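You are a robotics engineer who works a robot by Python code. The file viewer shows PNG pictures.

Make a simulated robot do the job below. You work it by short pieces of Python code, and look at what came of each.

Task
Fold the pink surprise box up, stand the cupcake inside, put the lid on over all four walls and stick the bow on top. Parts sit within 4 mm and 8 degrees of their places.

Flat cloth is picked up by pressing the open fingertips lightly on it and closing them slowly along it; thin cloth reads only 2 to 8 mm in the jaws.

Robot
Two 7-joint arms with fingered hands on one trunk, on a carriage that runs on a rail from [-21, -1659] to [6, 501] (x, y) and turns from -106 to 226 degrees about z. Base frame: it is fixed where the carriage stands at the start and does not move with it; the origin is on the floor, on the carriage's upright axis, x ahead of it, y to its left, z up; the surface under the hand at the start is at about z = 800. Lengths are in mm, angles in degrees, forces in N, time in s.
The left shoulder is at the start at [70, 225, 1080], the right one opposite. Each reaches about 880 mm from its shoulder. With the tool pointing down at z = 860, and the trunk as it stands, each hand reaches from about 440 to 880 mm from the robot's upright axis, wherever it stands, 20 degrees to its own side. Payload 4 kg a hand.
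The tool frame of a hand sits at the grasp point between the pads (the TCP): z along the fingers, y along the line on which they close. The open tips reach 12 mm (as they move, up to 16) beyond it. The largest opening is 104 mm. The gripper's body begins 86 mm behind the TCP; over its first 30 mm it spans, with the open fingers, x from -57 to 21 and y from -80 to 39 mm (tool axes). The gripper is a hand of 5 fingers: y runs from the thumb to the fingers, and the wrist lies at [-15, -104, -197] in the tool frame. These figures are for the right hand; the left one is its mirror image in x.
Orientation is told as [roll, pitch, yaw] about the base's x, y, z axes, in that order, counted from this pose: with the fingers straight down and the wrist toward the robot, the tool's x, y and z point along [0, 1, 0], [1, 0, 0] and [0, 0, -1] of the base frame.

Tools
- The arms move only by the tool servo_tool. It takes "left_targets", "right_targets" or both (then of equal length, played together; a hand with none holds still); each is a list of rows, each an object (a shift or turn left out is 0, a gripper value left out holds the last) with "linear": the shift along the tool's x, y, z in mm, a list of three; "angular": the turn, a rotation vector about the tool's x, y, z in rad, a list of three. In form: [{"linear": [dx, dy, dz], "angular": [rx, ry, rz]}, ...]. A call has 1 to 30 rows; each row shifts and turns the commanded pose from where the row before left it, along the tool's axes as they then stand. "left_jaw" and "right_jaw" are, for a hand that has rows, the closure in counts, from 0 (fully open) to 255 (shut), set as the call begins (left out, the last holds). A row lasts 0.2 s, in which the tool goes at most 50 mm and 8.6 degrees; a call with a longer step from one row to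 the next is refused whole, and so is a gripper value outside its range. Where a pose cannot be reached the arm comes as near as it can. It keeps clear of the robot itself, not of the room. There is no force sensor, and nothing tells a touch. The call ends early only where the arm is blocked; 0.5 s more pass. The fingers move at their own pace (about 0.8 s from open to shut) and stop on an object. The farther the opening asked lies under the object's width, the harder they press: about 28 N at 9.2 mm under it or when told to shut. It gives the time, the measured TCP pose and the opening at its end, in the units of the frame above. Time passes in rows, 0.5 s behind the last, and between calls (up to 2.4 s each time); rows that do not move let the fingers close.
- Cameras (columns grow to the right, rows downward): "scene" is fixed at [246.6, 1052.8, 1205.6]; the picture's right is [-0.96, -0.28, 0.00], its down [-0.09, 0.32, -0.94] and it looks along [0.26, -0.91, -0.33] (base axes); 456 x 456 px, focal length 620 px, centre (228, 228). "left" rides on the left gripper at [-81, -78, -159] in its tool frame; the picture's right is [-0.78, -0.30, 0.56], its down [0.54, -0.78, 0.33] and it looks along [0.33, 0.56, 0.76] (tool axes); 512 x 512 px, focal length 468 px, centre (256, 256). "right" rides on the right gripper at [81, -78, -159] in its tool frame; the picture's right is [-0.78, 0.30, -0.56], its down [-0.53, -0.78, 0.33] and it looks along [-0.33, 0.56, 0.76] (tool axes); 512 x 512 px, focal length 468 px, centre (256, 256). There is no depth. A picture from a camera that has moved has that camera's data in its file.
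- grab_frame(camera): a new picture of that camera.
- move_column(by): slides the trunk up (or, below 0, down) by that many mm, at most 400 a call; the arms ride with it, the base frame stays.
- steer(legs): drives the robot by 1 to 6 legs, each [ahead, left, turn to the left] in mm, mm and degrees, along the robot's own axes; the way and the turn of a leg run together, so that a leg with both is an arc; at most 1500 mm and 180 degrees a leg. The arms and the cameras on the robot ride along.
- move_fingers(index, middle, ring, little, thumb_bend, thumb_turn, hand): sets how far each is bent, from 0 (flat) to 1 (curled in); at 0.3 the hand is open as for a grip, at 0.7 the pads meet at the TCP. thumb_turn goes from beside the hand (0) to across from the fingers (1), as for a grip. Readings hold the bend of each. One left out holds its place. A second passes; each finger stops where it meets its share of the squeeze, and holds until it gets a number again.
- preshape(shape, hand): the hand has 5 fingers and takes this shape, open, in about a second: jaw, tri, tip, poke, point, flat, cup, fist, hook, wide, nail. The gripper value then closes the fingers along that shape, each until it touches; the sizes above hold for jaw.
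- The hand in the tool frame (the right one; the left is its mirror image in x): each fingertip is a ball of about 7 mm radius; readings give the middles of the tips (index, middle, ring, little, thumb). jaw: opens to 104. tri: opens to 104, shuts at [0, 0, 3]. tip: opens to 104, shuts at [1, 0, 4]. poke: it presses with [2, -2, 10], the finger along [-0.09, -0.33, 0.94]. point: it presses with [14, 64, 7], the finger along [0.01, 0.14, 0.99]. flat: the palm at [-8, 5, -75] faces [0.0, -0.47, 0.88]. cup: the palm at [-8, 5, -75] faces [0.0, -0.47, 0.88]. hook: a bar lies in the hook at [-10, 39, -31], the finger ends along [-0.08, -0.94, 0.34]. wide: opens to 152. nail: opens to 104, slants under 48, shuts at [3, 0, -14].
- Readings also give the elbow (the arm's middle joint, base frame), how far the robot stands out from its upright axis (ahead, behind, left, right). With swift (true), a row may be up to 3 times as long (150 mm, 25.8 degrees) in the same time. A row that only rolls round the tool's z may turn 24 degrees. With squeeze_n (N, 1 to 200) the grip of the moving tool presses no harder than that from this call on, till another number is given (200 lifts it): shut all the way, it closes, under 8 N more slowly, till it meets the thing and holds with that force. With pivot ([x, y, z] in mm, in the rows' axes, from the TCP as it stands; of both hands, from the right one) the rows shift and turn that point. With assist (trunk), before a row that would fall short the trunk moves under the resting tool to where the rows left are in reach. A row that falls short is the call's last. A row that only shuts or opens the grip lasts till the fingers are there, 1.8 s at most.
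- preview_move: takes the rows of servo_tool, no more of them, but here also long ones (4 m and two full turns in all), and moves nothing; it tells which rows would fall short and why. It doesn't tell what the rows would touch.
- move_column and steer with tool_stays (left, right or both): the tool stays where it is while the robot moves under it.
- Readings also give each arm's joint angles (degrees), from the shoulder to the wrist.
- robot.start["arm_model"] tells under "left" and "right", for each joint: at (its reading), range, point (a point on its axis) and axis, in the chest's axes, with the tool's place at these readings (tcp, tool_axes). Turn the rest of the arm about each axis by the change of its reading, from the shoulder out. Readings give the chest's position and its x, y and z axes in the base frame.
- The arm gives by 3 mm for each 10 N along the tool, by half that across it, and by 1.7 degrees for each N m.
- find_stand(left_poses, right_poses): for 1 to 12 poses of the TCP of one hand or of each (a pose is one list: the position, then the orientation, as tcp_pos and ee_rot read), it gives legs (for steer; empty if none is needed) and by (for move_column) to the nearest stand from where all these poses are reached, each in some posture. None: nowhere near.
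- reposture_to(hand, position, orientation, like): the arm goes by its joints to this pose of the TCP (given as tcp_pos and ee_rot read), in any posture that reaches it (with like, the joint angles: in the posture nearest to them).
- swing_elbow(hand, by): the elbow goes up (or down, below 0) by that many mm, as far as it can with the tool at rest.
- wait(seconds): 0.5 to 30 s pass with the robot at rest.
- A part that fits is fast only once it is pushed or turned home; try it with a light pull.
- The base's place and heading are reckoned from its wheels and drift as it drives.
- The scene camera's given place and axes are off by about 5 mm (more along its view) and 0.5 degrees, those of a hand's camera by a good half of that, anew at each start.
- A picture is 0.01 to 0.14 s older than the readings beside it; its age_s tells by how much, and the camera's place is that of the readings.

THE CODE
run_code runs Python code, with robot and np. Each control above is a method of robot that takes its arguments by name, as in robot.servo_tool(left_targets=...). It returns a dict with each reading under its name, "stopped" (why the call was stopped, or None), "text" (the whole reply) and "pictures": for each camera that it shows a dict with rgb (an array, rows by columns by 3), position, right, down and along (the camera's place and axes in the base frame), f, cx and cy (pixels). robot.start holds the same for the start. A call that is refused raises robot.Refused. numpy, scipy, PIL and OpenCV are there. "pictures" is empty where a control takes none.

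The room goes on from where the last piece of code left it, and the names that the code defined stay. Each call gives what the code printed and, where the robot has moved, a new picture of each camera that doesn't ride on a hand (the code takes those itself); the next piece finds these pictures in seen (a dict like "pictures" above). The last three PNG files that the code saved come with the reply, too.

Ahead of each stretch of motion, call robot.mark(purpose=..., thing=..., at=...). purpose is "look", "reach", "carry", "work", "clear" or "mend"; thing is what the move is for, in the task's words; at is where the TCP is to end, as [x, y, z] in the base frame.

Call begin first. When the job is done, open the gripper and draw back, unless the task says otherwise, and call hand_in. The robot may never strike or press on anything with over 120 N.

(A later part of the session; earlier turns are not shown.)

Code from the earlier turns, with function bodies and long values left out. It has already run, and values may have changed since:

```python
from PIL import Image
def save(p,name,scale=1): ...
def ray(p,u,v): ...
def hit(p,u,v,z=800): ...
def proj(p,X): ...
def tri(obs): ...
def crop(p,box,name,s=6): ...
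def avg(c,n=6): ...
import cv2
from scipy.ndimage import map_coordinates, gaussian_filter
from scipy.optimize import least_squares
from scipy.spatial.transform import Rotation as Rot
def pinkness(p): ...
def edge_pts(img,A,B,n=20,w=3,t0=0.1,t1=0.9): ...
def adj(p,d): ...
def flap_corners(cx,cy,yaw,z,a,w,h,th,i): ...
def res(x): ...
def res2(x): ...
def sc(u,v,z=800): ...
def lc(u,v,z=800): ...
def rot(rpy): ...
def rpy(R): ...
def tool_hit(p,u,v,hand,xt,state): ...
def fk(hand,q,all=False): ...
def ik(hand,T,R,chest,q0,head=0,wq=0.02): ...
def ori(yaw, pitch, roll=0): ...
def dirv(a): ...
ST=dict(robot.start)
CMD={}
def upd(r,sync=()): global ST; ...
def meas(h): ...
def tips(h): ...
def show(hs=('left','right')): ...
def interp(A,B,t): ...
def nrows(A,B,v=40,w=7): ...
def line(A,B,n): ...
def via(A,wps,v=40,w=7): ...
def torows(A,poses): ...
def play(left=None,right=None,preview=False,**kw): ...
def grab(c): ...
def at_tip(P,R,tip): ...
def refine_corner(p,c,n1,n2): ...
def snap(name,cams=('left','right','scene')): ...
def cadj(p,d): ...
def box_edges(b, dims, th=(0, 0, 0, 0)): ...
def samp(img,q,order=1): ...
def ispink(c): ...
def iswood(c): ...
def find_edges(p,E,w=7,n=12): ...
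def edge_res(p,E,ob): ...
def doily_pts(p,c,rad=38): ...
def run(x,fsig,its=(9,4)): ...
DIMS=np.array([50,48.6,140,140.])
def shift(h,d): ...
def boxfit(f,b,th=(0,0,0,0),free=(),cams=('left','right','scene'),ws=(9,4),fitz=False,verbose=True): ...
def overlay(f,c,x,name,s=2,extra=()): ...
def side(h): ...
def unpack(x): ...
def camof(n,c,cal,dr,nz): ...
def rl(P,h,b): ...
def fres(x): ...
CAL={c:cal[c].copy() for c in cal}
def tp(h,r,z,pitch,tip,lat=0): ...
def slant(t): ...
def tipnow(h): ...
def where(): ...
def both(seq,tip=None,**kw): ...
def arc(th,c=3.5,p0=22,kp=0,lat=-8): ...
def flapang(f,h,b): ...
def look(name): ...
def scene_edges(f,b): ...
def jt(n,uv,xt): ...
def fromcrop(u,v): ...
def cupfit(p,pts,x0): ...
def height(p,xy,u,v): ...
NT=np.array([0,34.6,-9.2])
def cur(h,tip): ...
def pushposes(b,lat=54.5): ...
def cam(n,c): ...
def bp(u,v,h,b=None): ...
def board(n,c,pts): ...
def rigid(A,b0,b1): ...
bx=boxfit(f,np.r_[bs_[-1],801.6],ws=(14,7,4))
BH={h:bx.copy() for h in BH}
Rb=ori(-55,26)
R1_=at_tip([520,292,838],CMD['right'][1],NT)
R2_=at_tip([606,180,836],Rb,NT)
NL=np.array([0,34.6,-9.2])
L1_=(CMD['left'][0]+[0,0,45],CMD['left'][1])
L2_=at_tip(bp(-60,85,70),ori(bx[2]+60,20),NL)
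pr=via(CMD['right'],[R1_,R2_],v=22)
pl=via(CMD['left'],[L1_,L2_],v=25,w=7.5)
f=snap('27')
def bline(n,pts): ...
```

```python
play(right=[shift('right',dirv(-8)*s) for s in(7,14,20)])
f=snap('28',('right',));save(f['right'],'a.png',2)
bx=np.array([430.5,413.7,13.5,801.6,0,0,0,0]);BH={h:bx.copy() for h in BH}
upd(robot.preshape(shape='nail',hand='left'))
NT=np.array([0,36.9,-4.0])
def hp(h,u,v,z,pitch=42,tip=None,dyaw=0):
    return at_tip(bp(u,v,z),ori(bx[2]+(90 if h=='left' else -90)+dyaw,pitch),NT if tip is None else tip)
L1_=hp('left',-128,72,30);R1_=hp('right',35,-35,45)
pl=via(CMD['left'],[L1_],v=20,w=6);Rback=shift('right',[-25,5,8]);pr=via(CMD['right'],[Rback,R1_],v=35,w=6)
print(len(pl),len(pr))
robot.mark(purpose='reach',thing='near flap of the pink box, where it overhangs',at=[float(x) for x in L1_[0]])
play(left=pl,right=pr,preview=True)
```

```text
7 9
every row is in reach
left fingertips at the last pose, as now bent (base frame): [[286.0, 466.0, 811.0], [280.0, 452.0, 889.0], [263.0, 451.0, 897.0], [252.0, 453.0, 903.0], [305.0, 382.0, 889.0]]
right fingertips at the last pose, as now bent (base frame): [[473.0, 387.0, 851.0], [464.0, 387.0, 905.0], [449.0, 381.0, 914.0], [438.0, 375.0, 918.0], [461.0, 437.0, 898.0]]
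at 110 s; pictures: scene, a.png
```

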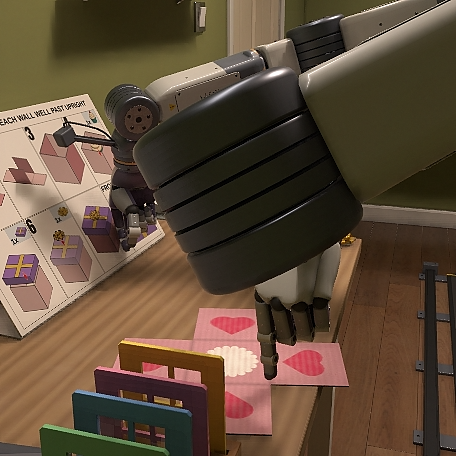

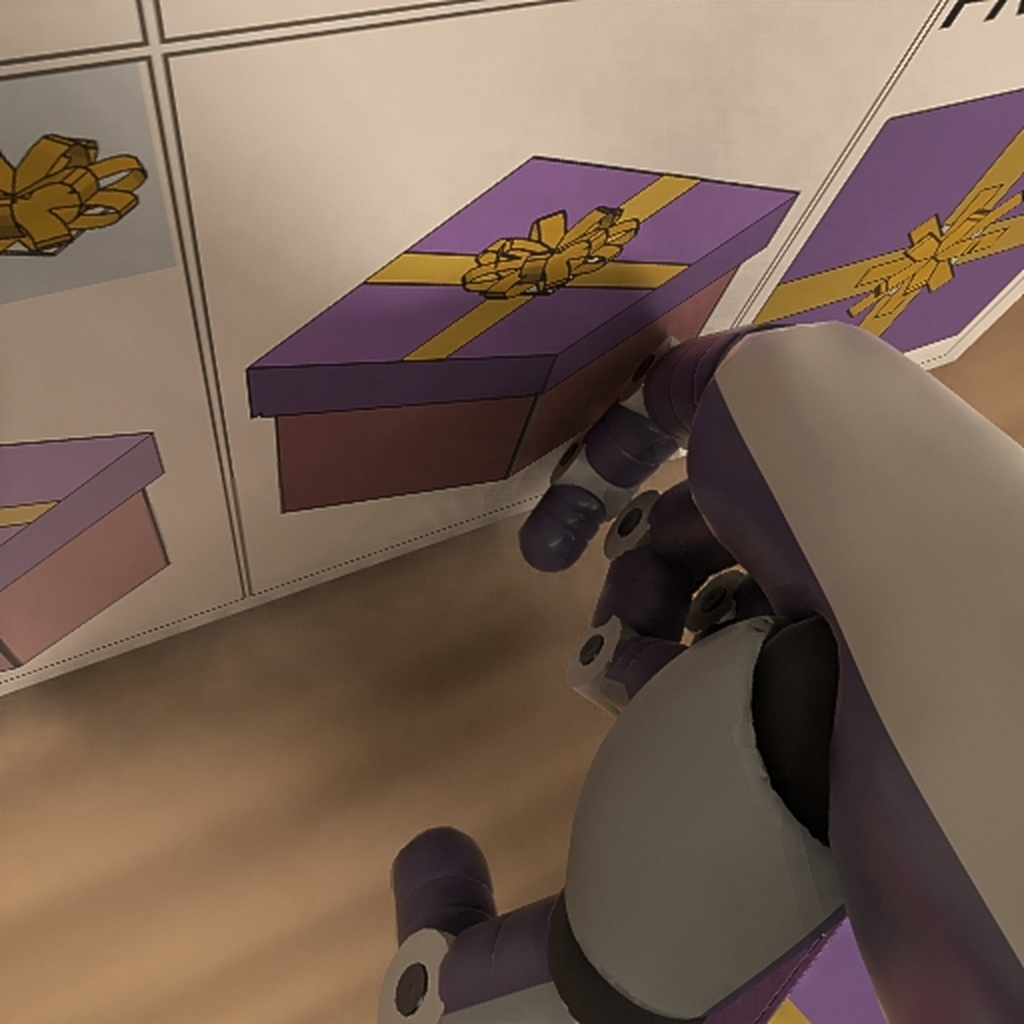

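```python
bline('28',[(0,697),(535,507)])
play(left=pl,right=pr,left_jaw=105,right_jaw=105);show()
def uvh(P,b=None):
    b=bx if b is None else b;d=np.array(P)-[b[0],b[1],800];return np.array([d@dirv(b[2]),d@dirv(b[2]+90),d[2]])
def wh():
    for h in('left','right'): print(h,'index',uvh(tips(h)[0]),'thumb',uvh(tips(h)[4]),'err',np.round(uvh(meas(h)[0])-uvh(CMD[h][0]),1),'tool',tipnow(h))
wh();print(ST['left_elbow'])
f=snap('29');overlay(f,'left',bx,'a.png');overlay(f,'right',bx,'b.png');save(f['scene'],'c.png',2)
```

```text
yaw -4.855893581490861 x at y=441,231,20 [706.7, 688.9, 670.9]
left tcp [294.8 427.  851.2] err [-1.45  2.44 -0.52] rerr [-0.24 -0.29  0.  ] gap 60.9 q [47.3, 50.2, -90.5, 138.1, -134.3, 83.2, 12.4]
right tcp [464.8 417.6 867.9] err [-0.88  0.5   1.18] rerr [-0.21  0.03  0.07] gap 60.5 q [64.1, 10.5, -86.3, 88.4, -113.1, 83.7, -26.6]
left index [-129.46   75.44   27.87] thumb [-128.86   19.88   80.19] err [-0.8  2.7 -0.5] tool [ 0.7 38.5 -3.5]
right index [ 33.67 -35.01  46.53] thumb [33.97 21.96 97.74] err [-0.7  0.7  1.2] tool [-0.6 37.2 -4.6]
[247.8, 797.3, 1093.0]
at 113 s; pictures: scene, a.png, b.png, c.png
```

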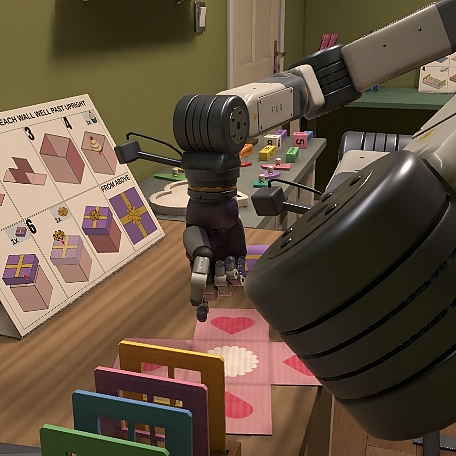

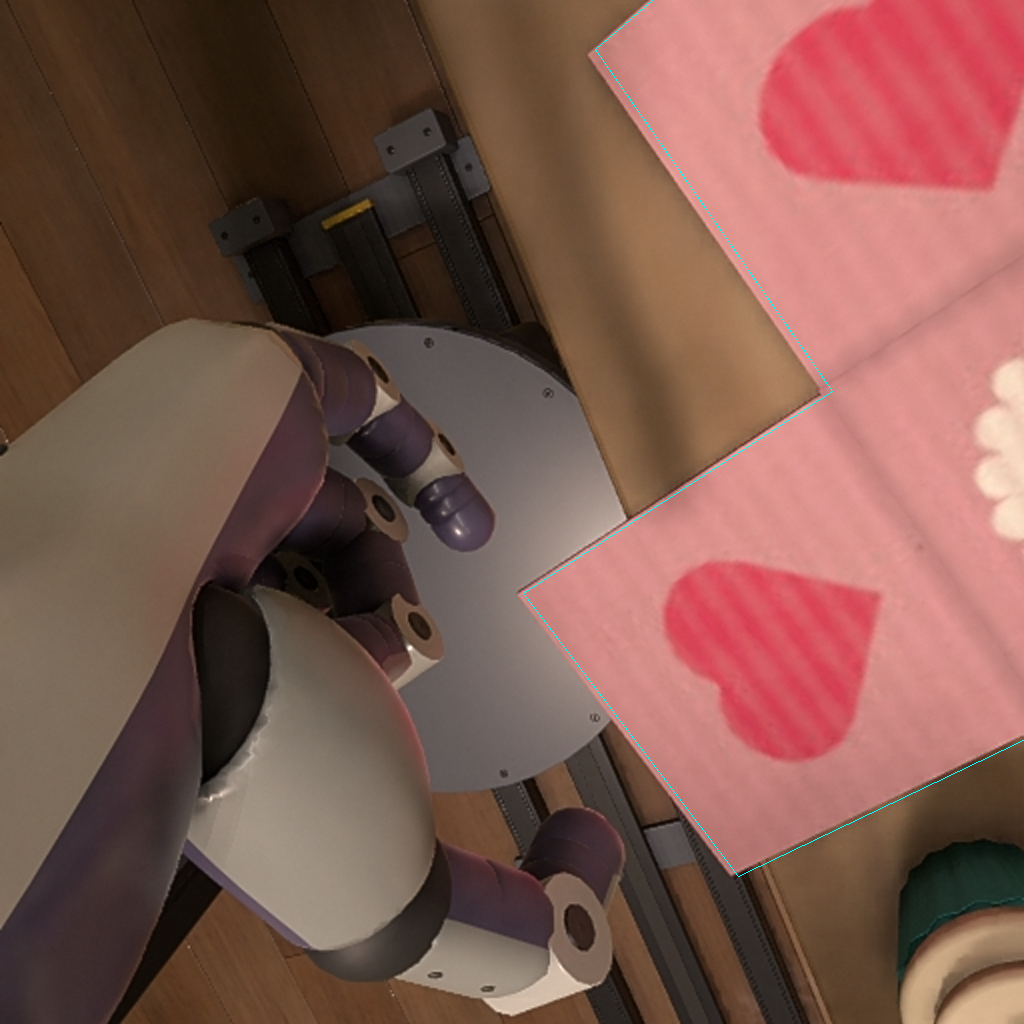

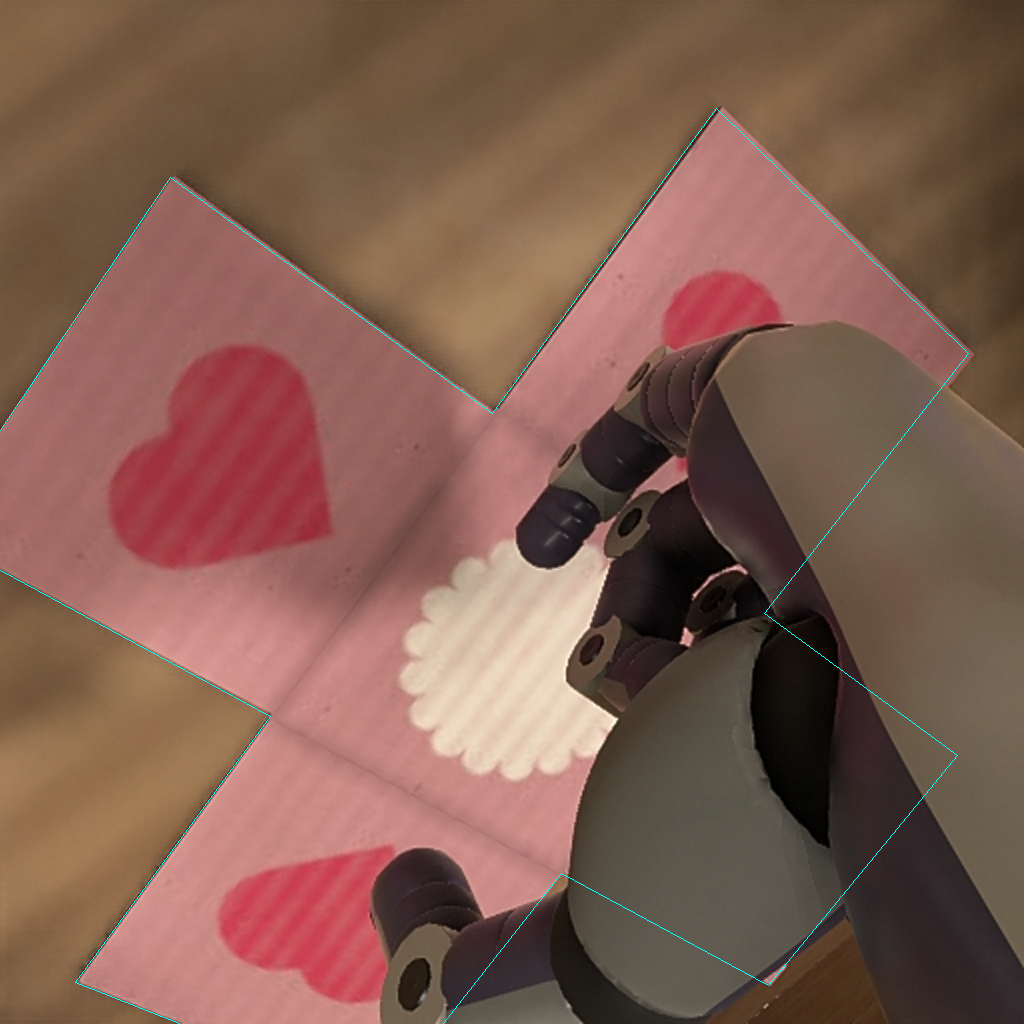

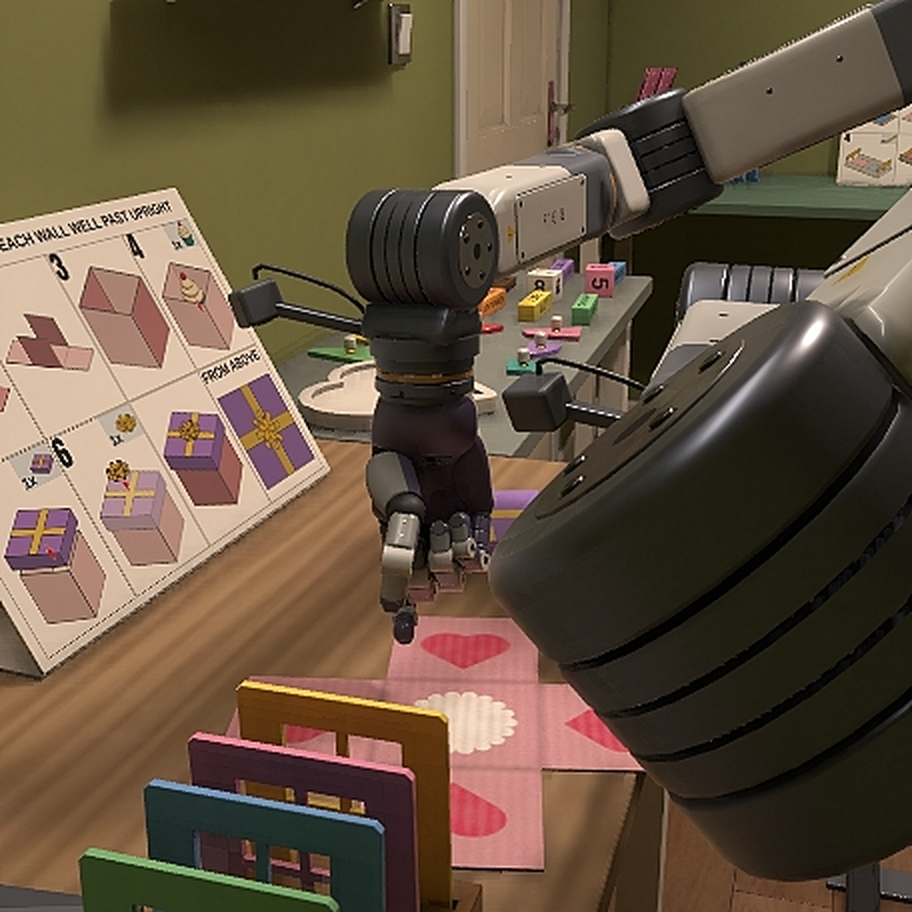

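```python
robot.mark(purpose='work',thing='near wall of the pink box, lift it',at=[float(x) for x in hp('left',-124,35,34)[0]])
pl=[hp('left',-127,69,14),hp('left',-127,66,-2),hp('left',-127,60,-12),hp('left',-127,48,-13),hp('left',-127,35,-12)]
play(left=pl);wh()
f=snap('30',('left',));save(f['left'],'a.png',2)
play(left=[hp('left',-127,35,-5),hp('left',-126.5,35,6),hp('left',-125.5,35,19),hp('left',-123,35,32)]);wh()
f=snap('31');overlay(f,'left',bx,'b.png');overlay(f,'scene',bx,'c.png')
```

```text
left index [-128.49   36.68  -12.57] thumb [-127.89  -18.97   39.65] err [-0.9  0.9  1. ] tool [ 0.7 38.5 -3.5]
right index [ 34.4  -35.36  46.83] thumb [35.1  21.43 98.23] err [0.2 0.3 1.6] tool [-0.6 37.2 -4.6]
left index [-125.27   37.62   31.67] thumb [-124.67  -17.94   83.99] err [-1.7  1.9  1.3] tool [ 0.7 38.5 -3.5]
right index [ 34.53 -35.48  46.74] thumb [35.33 21.48 97.94] err [0.4 0.2 1.4] tool [-0.6 37.2 -4.6]
at 116 s; pictures: scene, a.png, b.png, c.png
```

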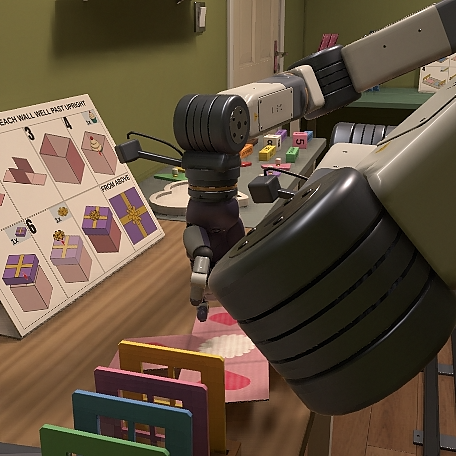

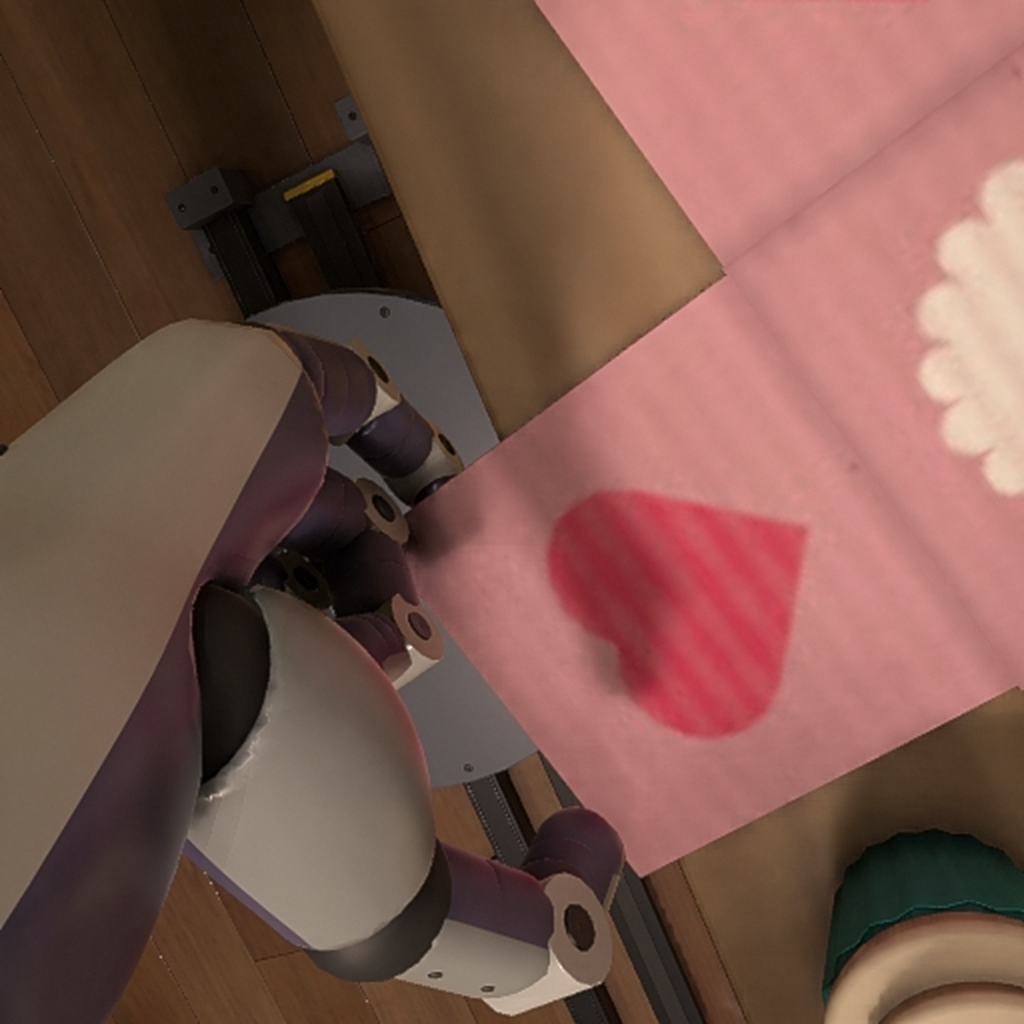

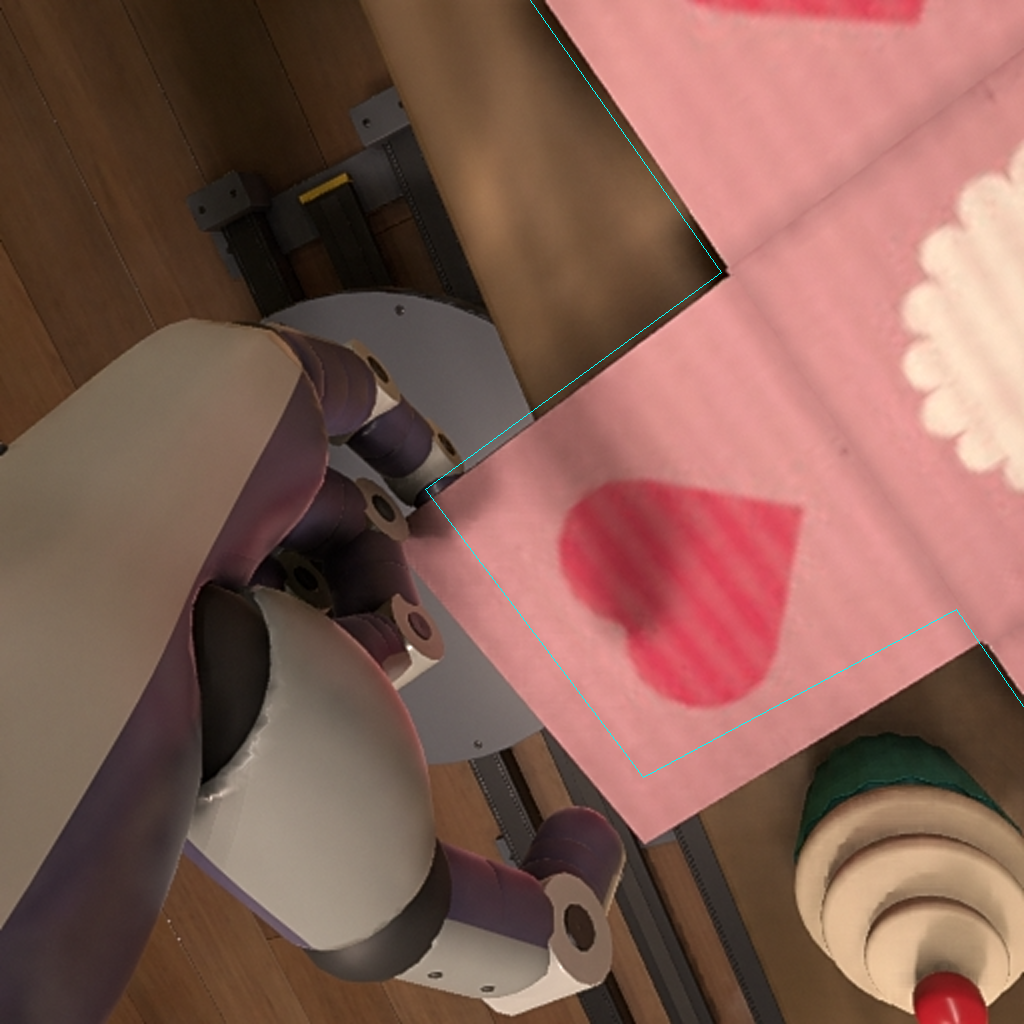

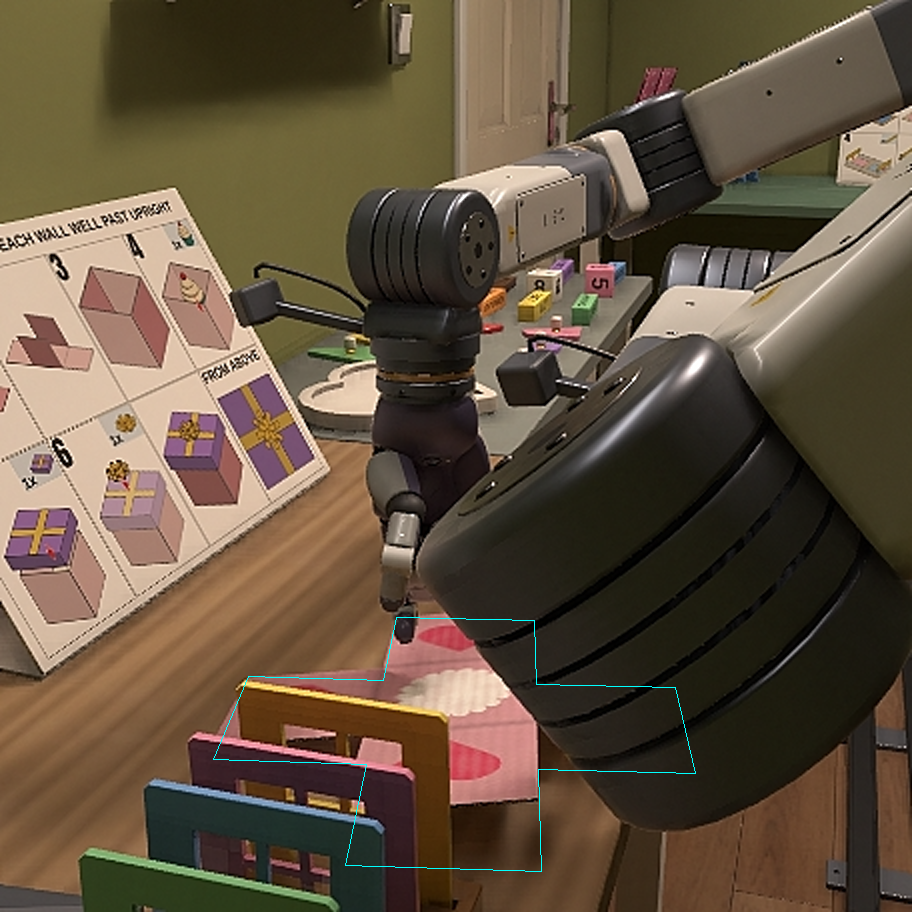

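```python
def edges6(x):
    E=box_edges([0,0,0,0],DIMS,x[6:10]);R=Rot.from_euler('z',x[2],degrees=True).as_matrix()@Rot.from_rotvec(np.radians([x[4],x[5],0])).as_matrix();t=np.array([x[0],x[1],x[3]])
    return [(t+R@A,t+R@B) for A,B in E]
def find_edges2(p,E,w=7,n=14):
    # pink against anything that is not pink
    img=np.asarray(p['rgb'],float);H=img.shape[0];out=[]
    for k,(A,B) in enumerate(E):
        if min((A-p['position'])@p['along'],(B-p['position'])@p['along'])<20: continue
        a,b=proj(p,A),proj(p,B);d=(b-a)/np.linalg.norm(b-a);nr=np.array([-d[1],d[0]])
        for t in np.linspace(.08,.92,n):
            c=a+(b-a)*t
            if min(c)<w+2 or max(c)>H-w-2: continue
            s=np.arange(-w-3,w+3.01,.2)
            pr=sum(samp(img,c+s[:,None]*nr+j*d) for j in(-1,0,1))/3
            for sg in (1,-1):
                P_=pr[::sg];ss=s[::sg];o=P_[-6:].mean(0)
                if ispink(P_[:6].mean(0)) and o[2]<0.82*o[1] and o[0]>30:
                    g=P_[:,2]+0.5*P_[:,0]-0.3*P_[:,1]
                    dg=gaussian_filter(g,2,order=1);i=np.argmin(dg)
                    if 12<i<len(g)-12 and ispink(P_[max(i-14,0)]): out.append((k,c+ss[i]*nr))
    return out
def fit6(f,x,idx,cams=('left','right','scene'),ws=(20,12,6,4),pri=0.02):
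    x=np.array(x,float);ps={c:cadj(f[c],CAL[c]) for c in cams}
    for w in ws:
        OB={c:find_edges2(ps[c],edges6(x),w=w if c!='scene' else min(w,8)) for c in cams}
        def g(y):
            xx=x.copy();xx[idx]=y
            return np.concatenate([edge_res(ps[c],edges6(xx),OB[c])*(0.6 if c=='scene' else 1) for c in cams]+[(y-x[idx])*pri])
        s=least_squares(g,x[idx],loss='soft_l1');x[idx]=s.x
    print(x,{c:(len(OB[c]),round(float(np.median(np.abs(edge_res(ps[c],edges6(x),OB[c])))),2) if OB[c] else 0) for c in cams})
    return x
def over6(f,c,x,name,s=2):
    p=cadj(f[c],CAL[c]);im=cv2.resize(np.asarray(p['rgb']).astype(np.uint8),None,fx=s,fy=s,interpolation=cv2.INTER_CUBIC)
    for A,B in edges6(x):
        if min((A-p['position'])@p['along'],(B-p['position'])@p['along'])<20: continue
        a,b=proj(p,A)*s,proj(p,B)*s;cv2.line(im,tuple(int(v) for v in a),tuple(int(v) for v in b),(0,255,255),1)
    Image.fromarray(im).save(name)
x6=fit6(f,[431,413,13.5,821,6.3,6.3,0,0,0,0],[0,1,2,3,4,5,6,7,8,9])
over6(f,'left',x6,'a.png');over6(f,'right',x6,'b.png');over6(f,'scene',x6,'c.png')
for i,(A,B) in enumerate(edges6(x6)):
    if i%3==1: print(i//3,uvh(A),uvh(B))
```

```text
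[432.34 413.68  13.52 819.06   5.63   6.42   3.42   2.73   1.03   1.41] {'left': (31, 0.51), 'right': (76, 0.4), 'scene': (50, 0.75)}
0 [141.1  -48.51   3.99] [141.59  48.22  13.5 ]
1 [ 52.66 138.65  31.47] [-46.71 138.05  42.63]
2 [-136.9    46.93   41.04] [-137.39  -49.8    31.53]
3 [ -48.36 -140.26   13.17] [  51.01 -139.67    2.  ]
at 116 s; pictures: a.png, b.png, c.png
```

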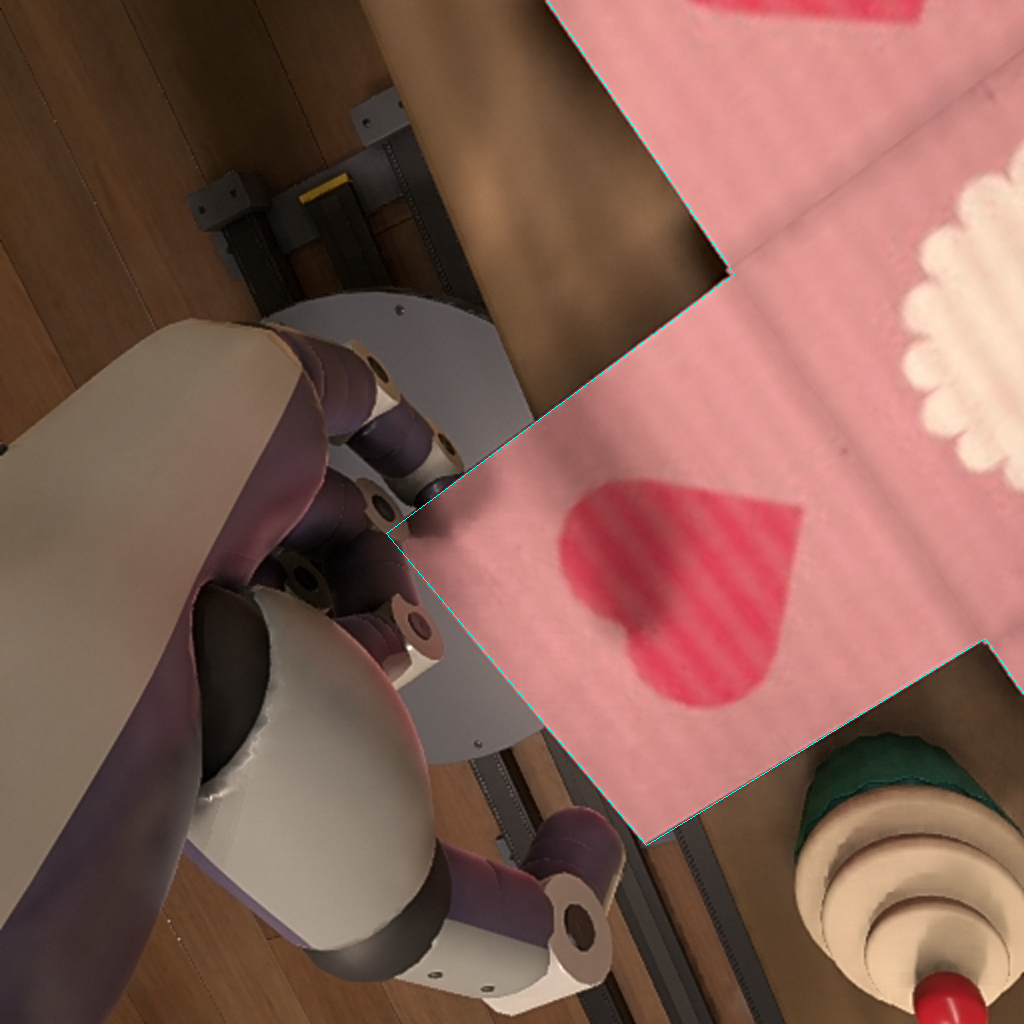

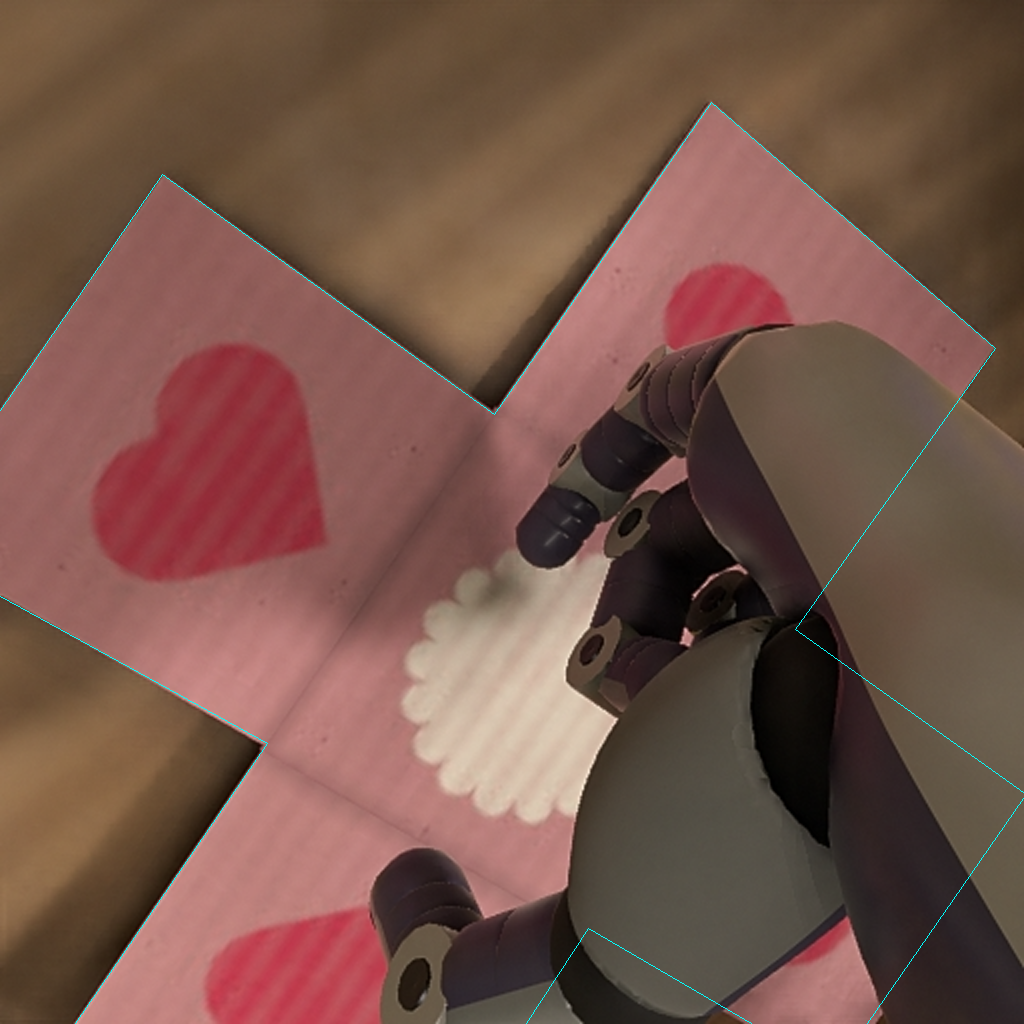

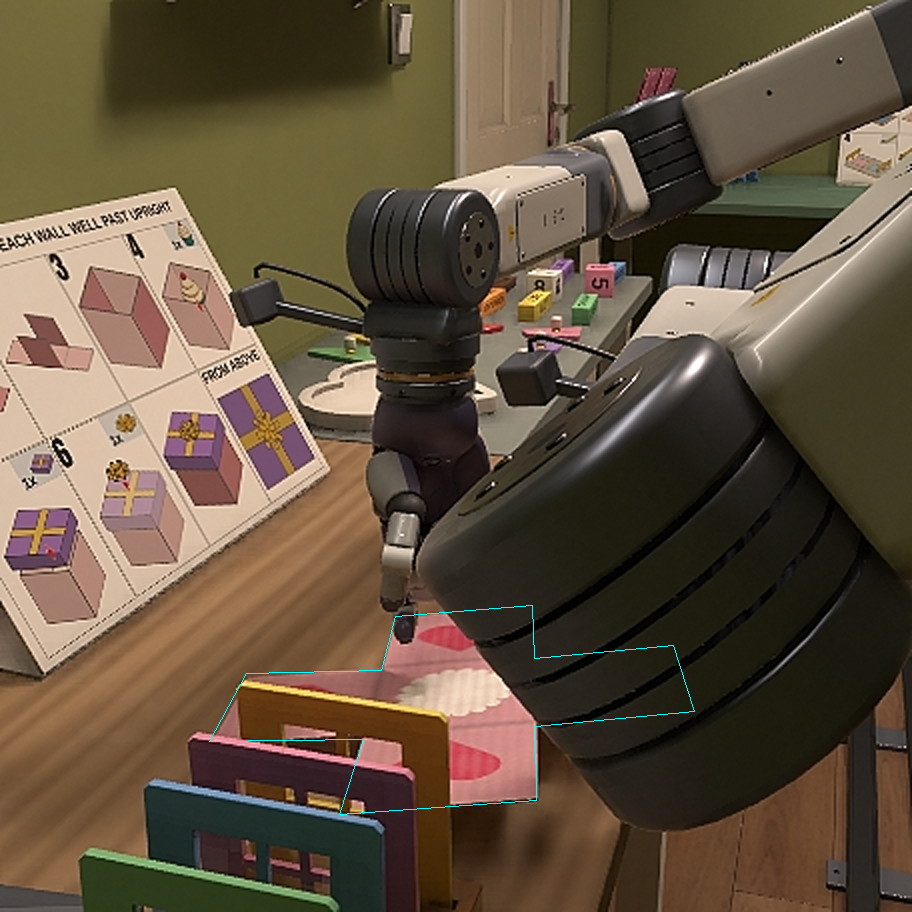

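```python
def arcpt(th,rad=76,off=8.5):
    t=np.radians(th);return 50+rad*np.cos(t)+off*np.sin(t),1.5+rad*np.sin(t)-off*np.cos(t)
def nearp(th,v=35,rad=76):
    r,z=arcpt(th,rad);return hp('left',-r,v,z)
robot.mark(purpose='work',thing='near wall of the pink box, bend it up while the base is held',at=[float(x) for x in nearp(65)[0]])
pr=[hp('right',30,-28,z) for z in(32,22,15,10,7,6)]
pl=[CMD['left'],CMD['left'],interp(CMD['left'],nearp(30),.4),interp(CMD['left'],nearp(30),.8),nearp(30),nearp(31)]+[nearp(t) for t in(36,43,51,59,65)]
play(left=pl,right=pr);wh()
f=snap('32');x6=fit6(f,np.r_[bx[:4],0,0,0,0,65,0],[0,1,2,8],ws=(14,8,4))
over6(f,'left',x6,'a.png');over6(f,'right',x6,'b.png');over6(f,'scene',x6,'c.png')
```

```text
left index [-90.92  35.34  65.42] thumb [-90.51 -18.73 116.39] err [-0.7  1.1 -1.1] tool [ 0.5 36.5 -3.5]
right index [ 29.44 -25.68  10.82] thumb [29.73 29.76 62.09] err [-0.2  1.4  4.6] tool [-0.2 36.1 -3.4]
[432.87 413.67  13.35 801.6    0.     0.     0.     0.    62.45   0.  ] {'left': (57, 0.8), 'right': (66, 0.42), 'scene': (31, 0.8)}
at 118 s; pictures: scene, a.png, b.png, c.png
```

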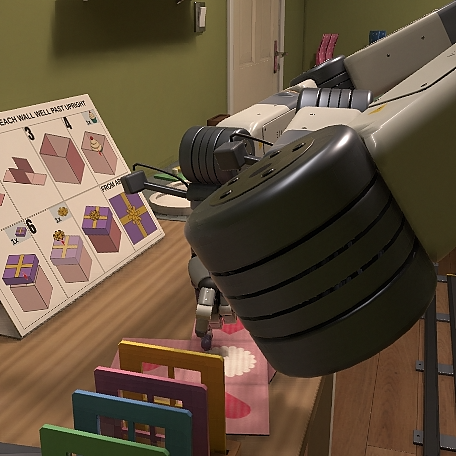

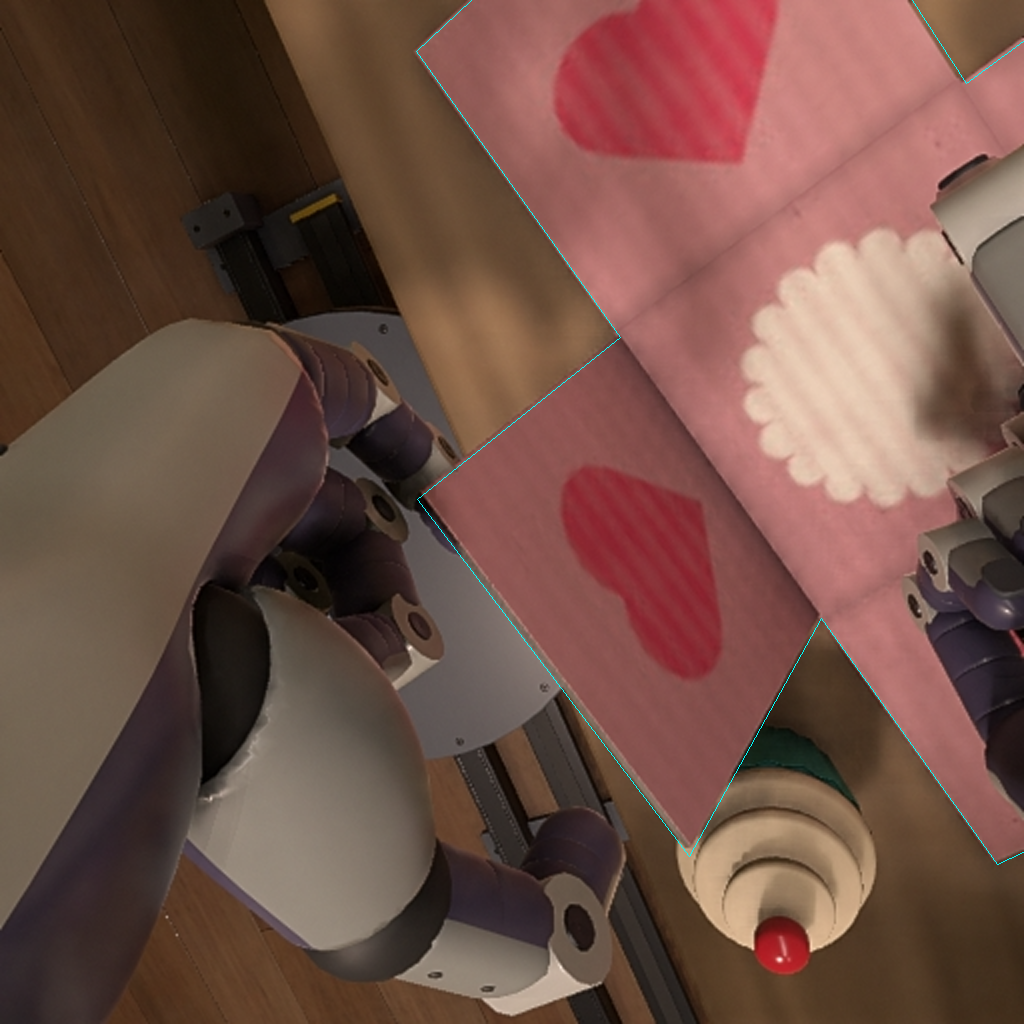

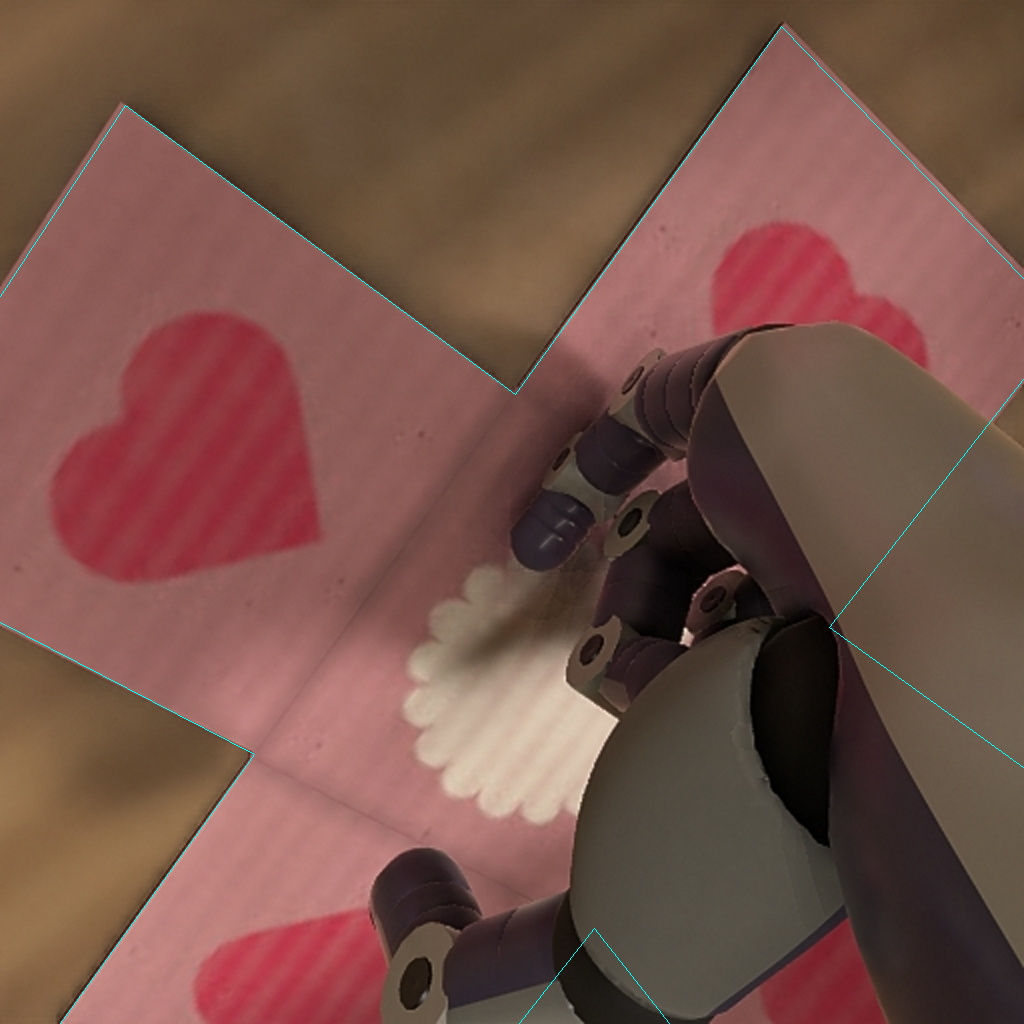

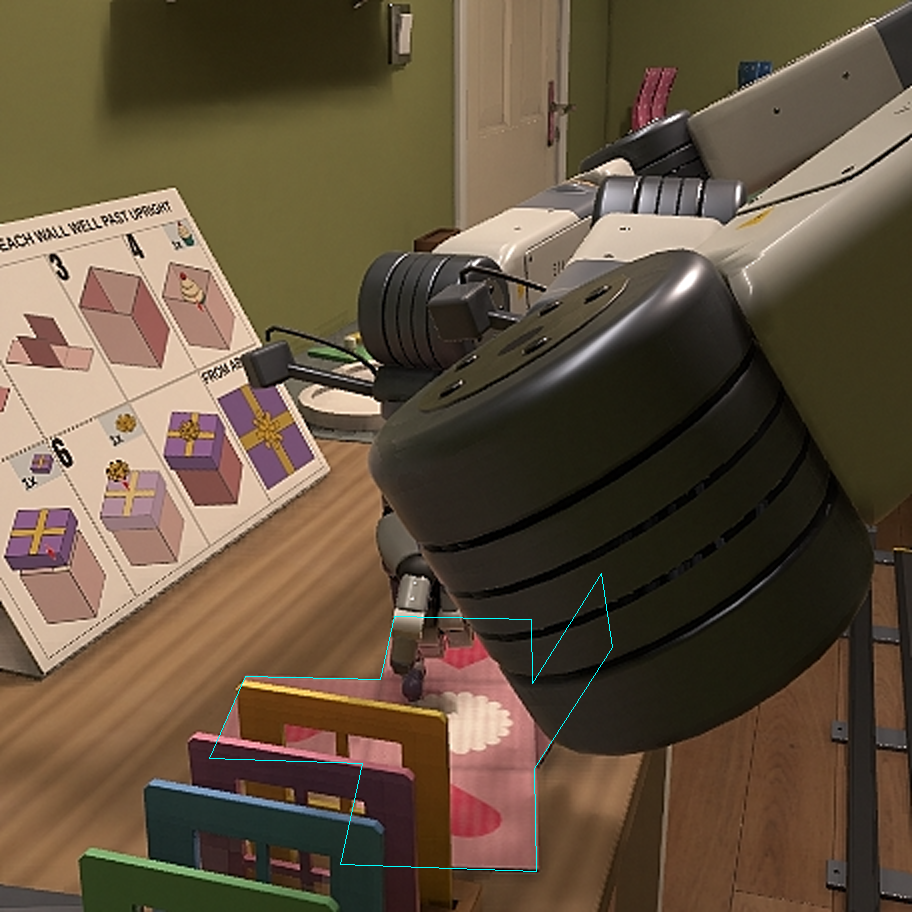

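```python
bx=np.r_[x6[:3],801.6,0,0,0,0];BH={h:bx.copy() for h in BH}
play(left=[nearp(t) for t in(58,48,38,30)],right=[shift('right',[0,0,1.5])]);wh()
f=snap('33')
for t in(32,40,48): x6=fit6(f,np.r_[bx[:4],0,0,0,0,t,0],[0,1,2,8],ws=(14,8,4),cams=('left',))
over6(f,'left',x6,'a.png')
```

```text
left index [-121.75   37.46   30.79] thumb [-121.6   -18.65   82.79] err [-1.6  1.2 -0.1] tool [ 0.1 38.7 -4.1]
right index [ 28.5  -26.22   9.36] thumb [28.35 30.42 62.14] err [0.9 1.5 3.1] tool [ 0.  38.  -3.2]
[431.71 413.93  13.58 801.6    0.     0.     0.     0.    30.39   0.  ] {'left': (39, 0.03)}
[431.73 413.96  13.59 801.6    0.     0.     0.     0.    30.38   0.  ] {'left': (39, 0.03)}
[431.71 413.94  13.59 801.6    0.     0.     0.     0.    30.37   0.  ] {'left': (39, 0.03)}
at 120 s; pictures: scene, a.png
```

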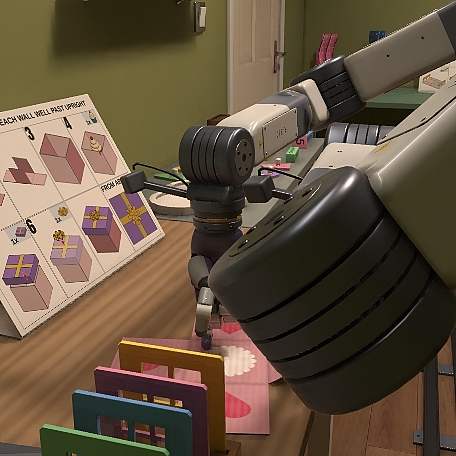

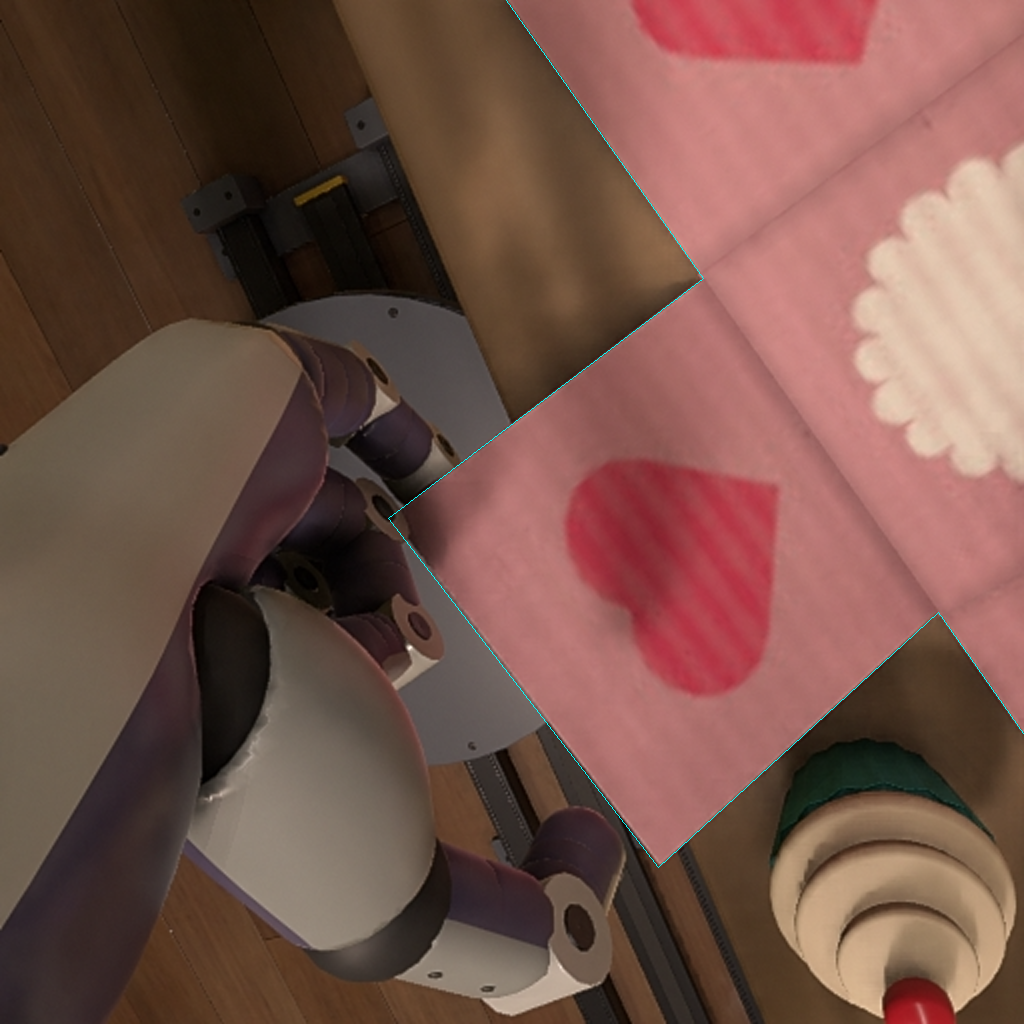

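```python
play(left=[nearp(t) for t in(24,17,12)]);wh()
f=snap('34')
for t in(14,22,28): x6=fit6(f,np.r_[bx[:4],0,0,0,0,t,0],[0,1,2,8],ws=(14,8,4),cams=('left',))
over6(f,'left',x6,'a.png')
```

```text
left index [-128.1    37.94    7.69] thumb [-127.95  -18.17   59.69] err [-1.9  1.7 -0. ] tool [ 0.1 38.7 -4.1]
right index [ 28.37 -26.39   9.06] thumb [28.21 30.25 61.84] err [0.7 1.3 2.8] tool [ 0.  38.  -3.2]
[431.66 413.52  13.66 801.6    0.     0.     0.     0.    12.77   0.  ] {'left': (34, 0.15)}
[431.66 413.51  13.65 801.6    0.     0.     0.     0.    12.77   0.  ] {'left': (34, 0.15)}
[431.68 413.54  13.66 801.6    0.     0.     0.     0.    12.75   0.  ] {'left': (34, 0.14)}
at 121 s; pictures: scene, a.png
```

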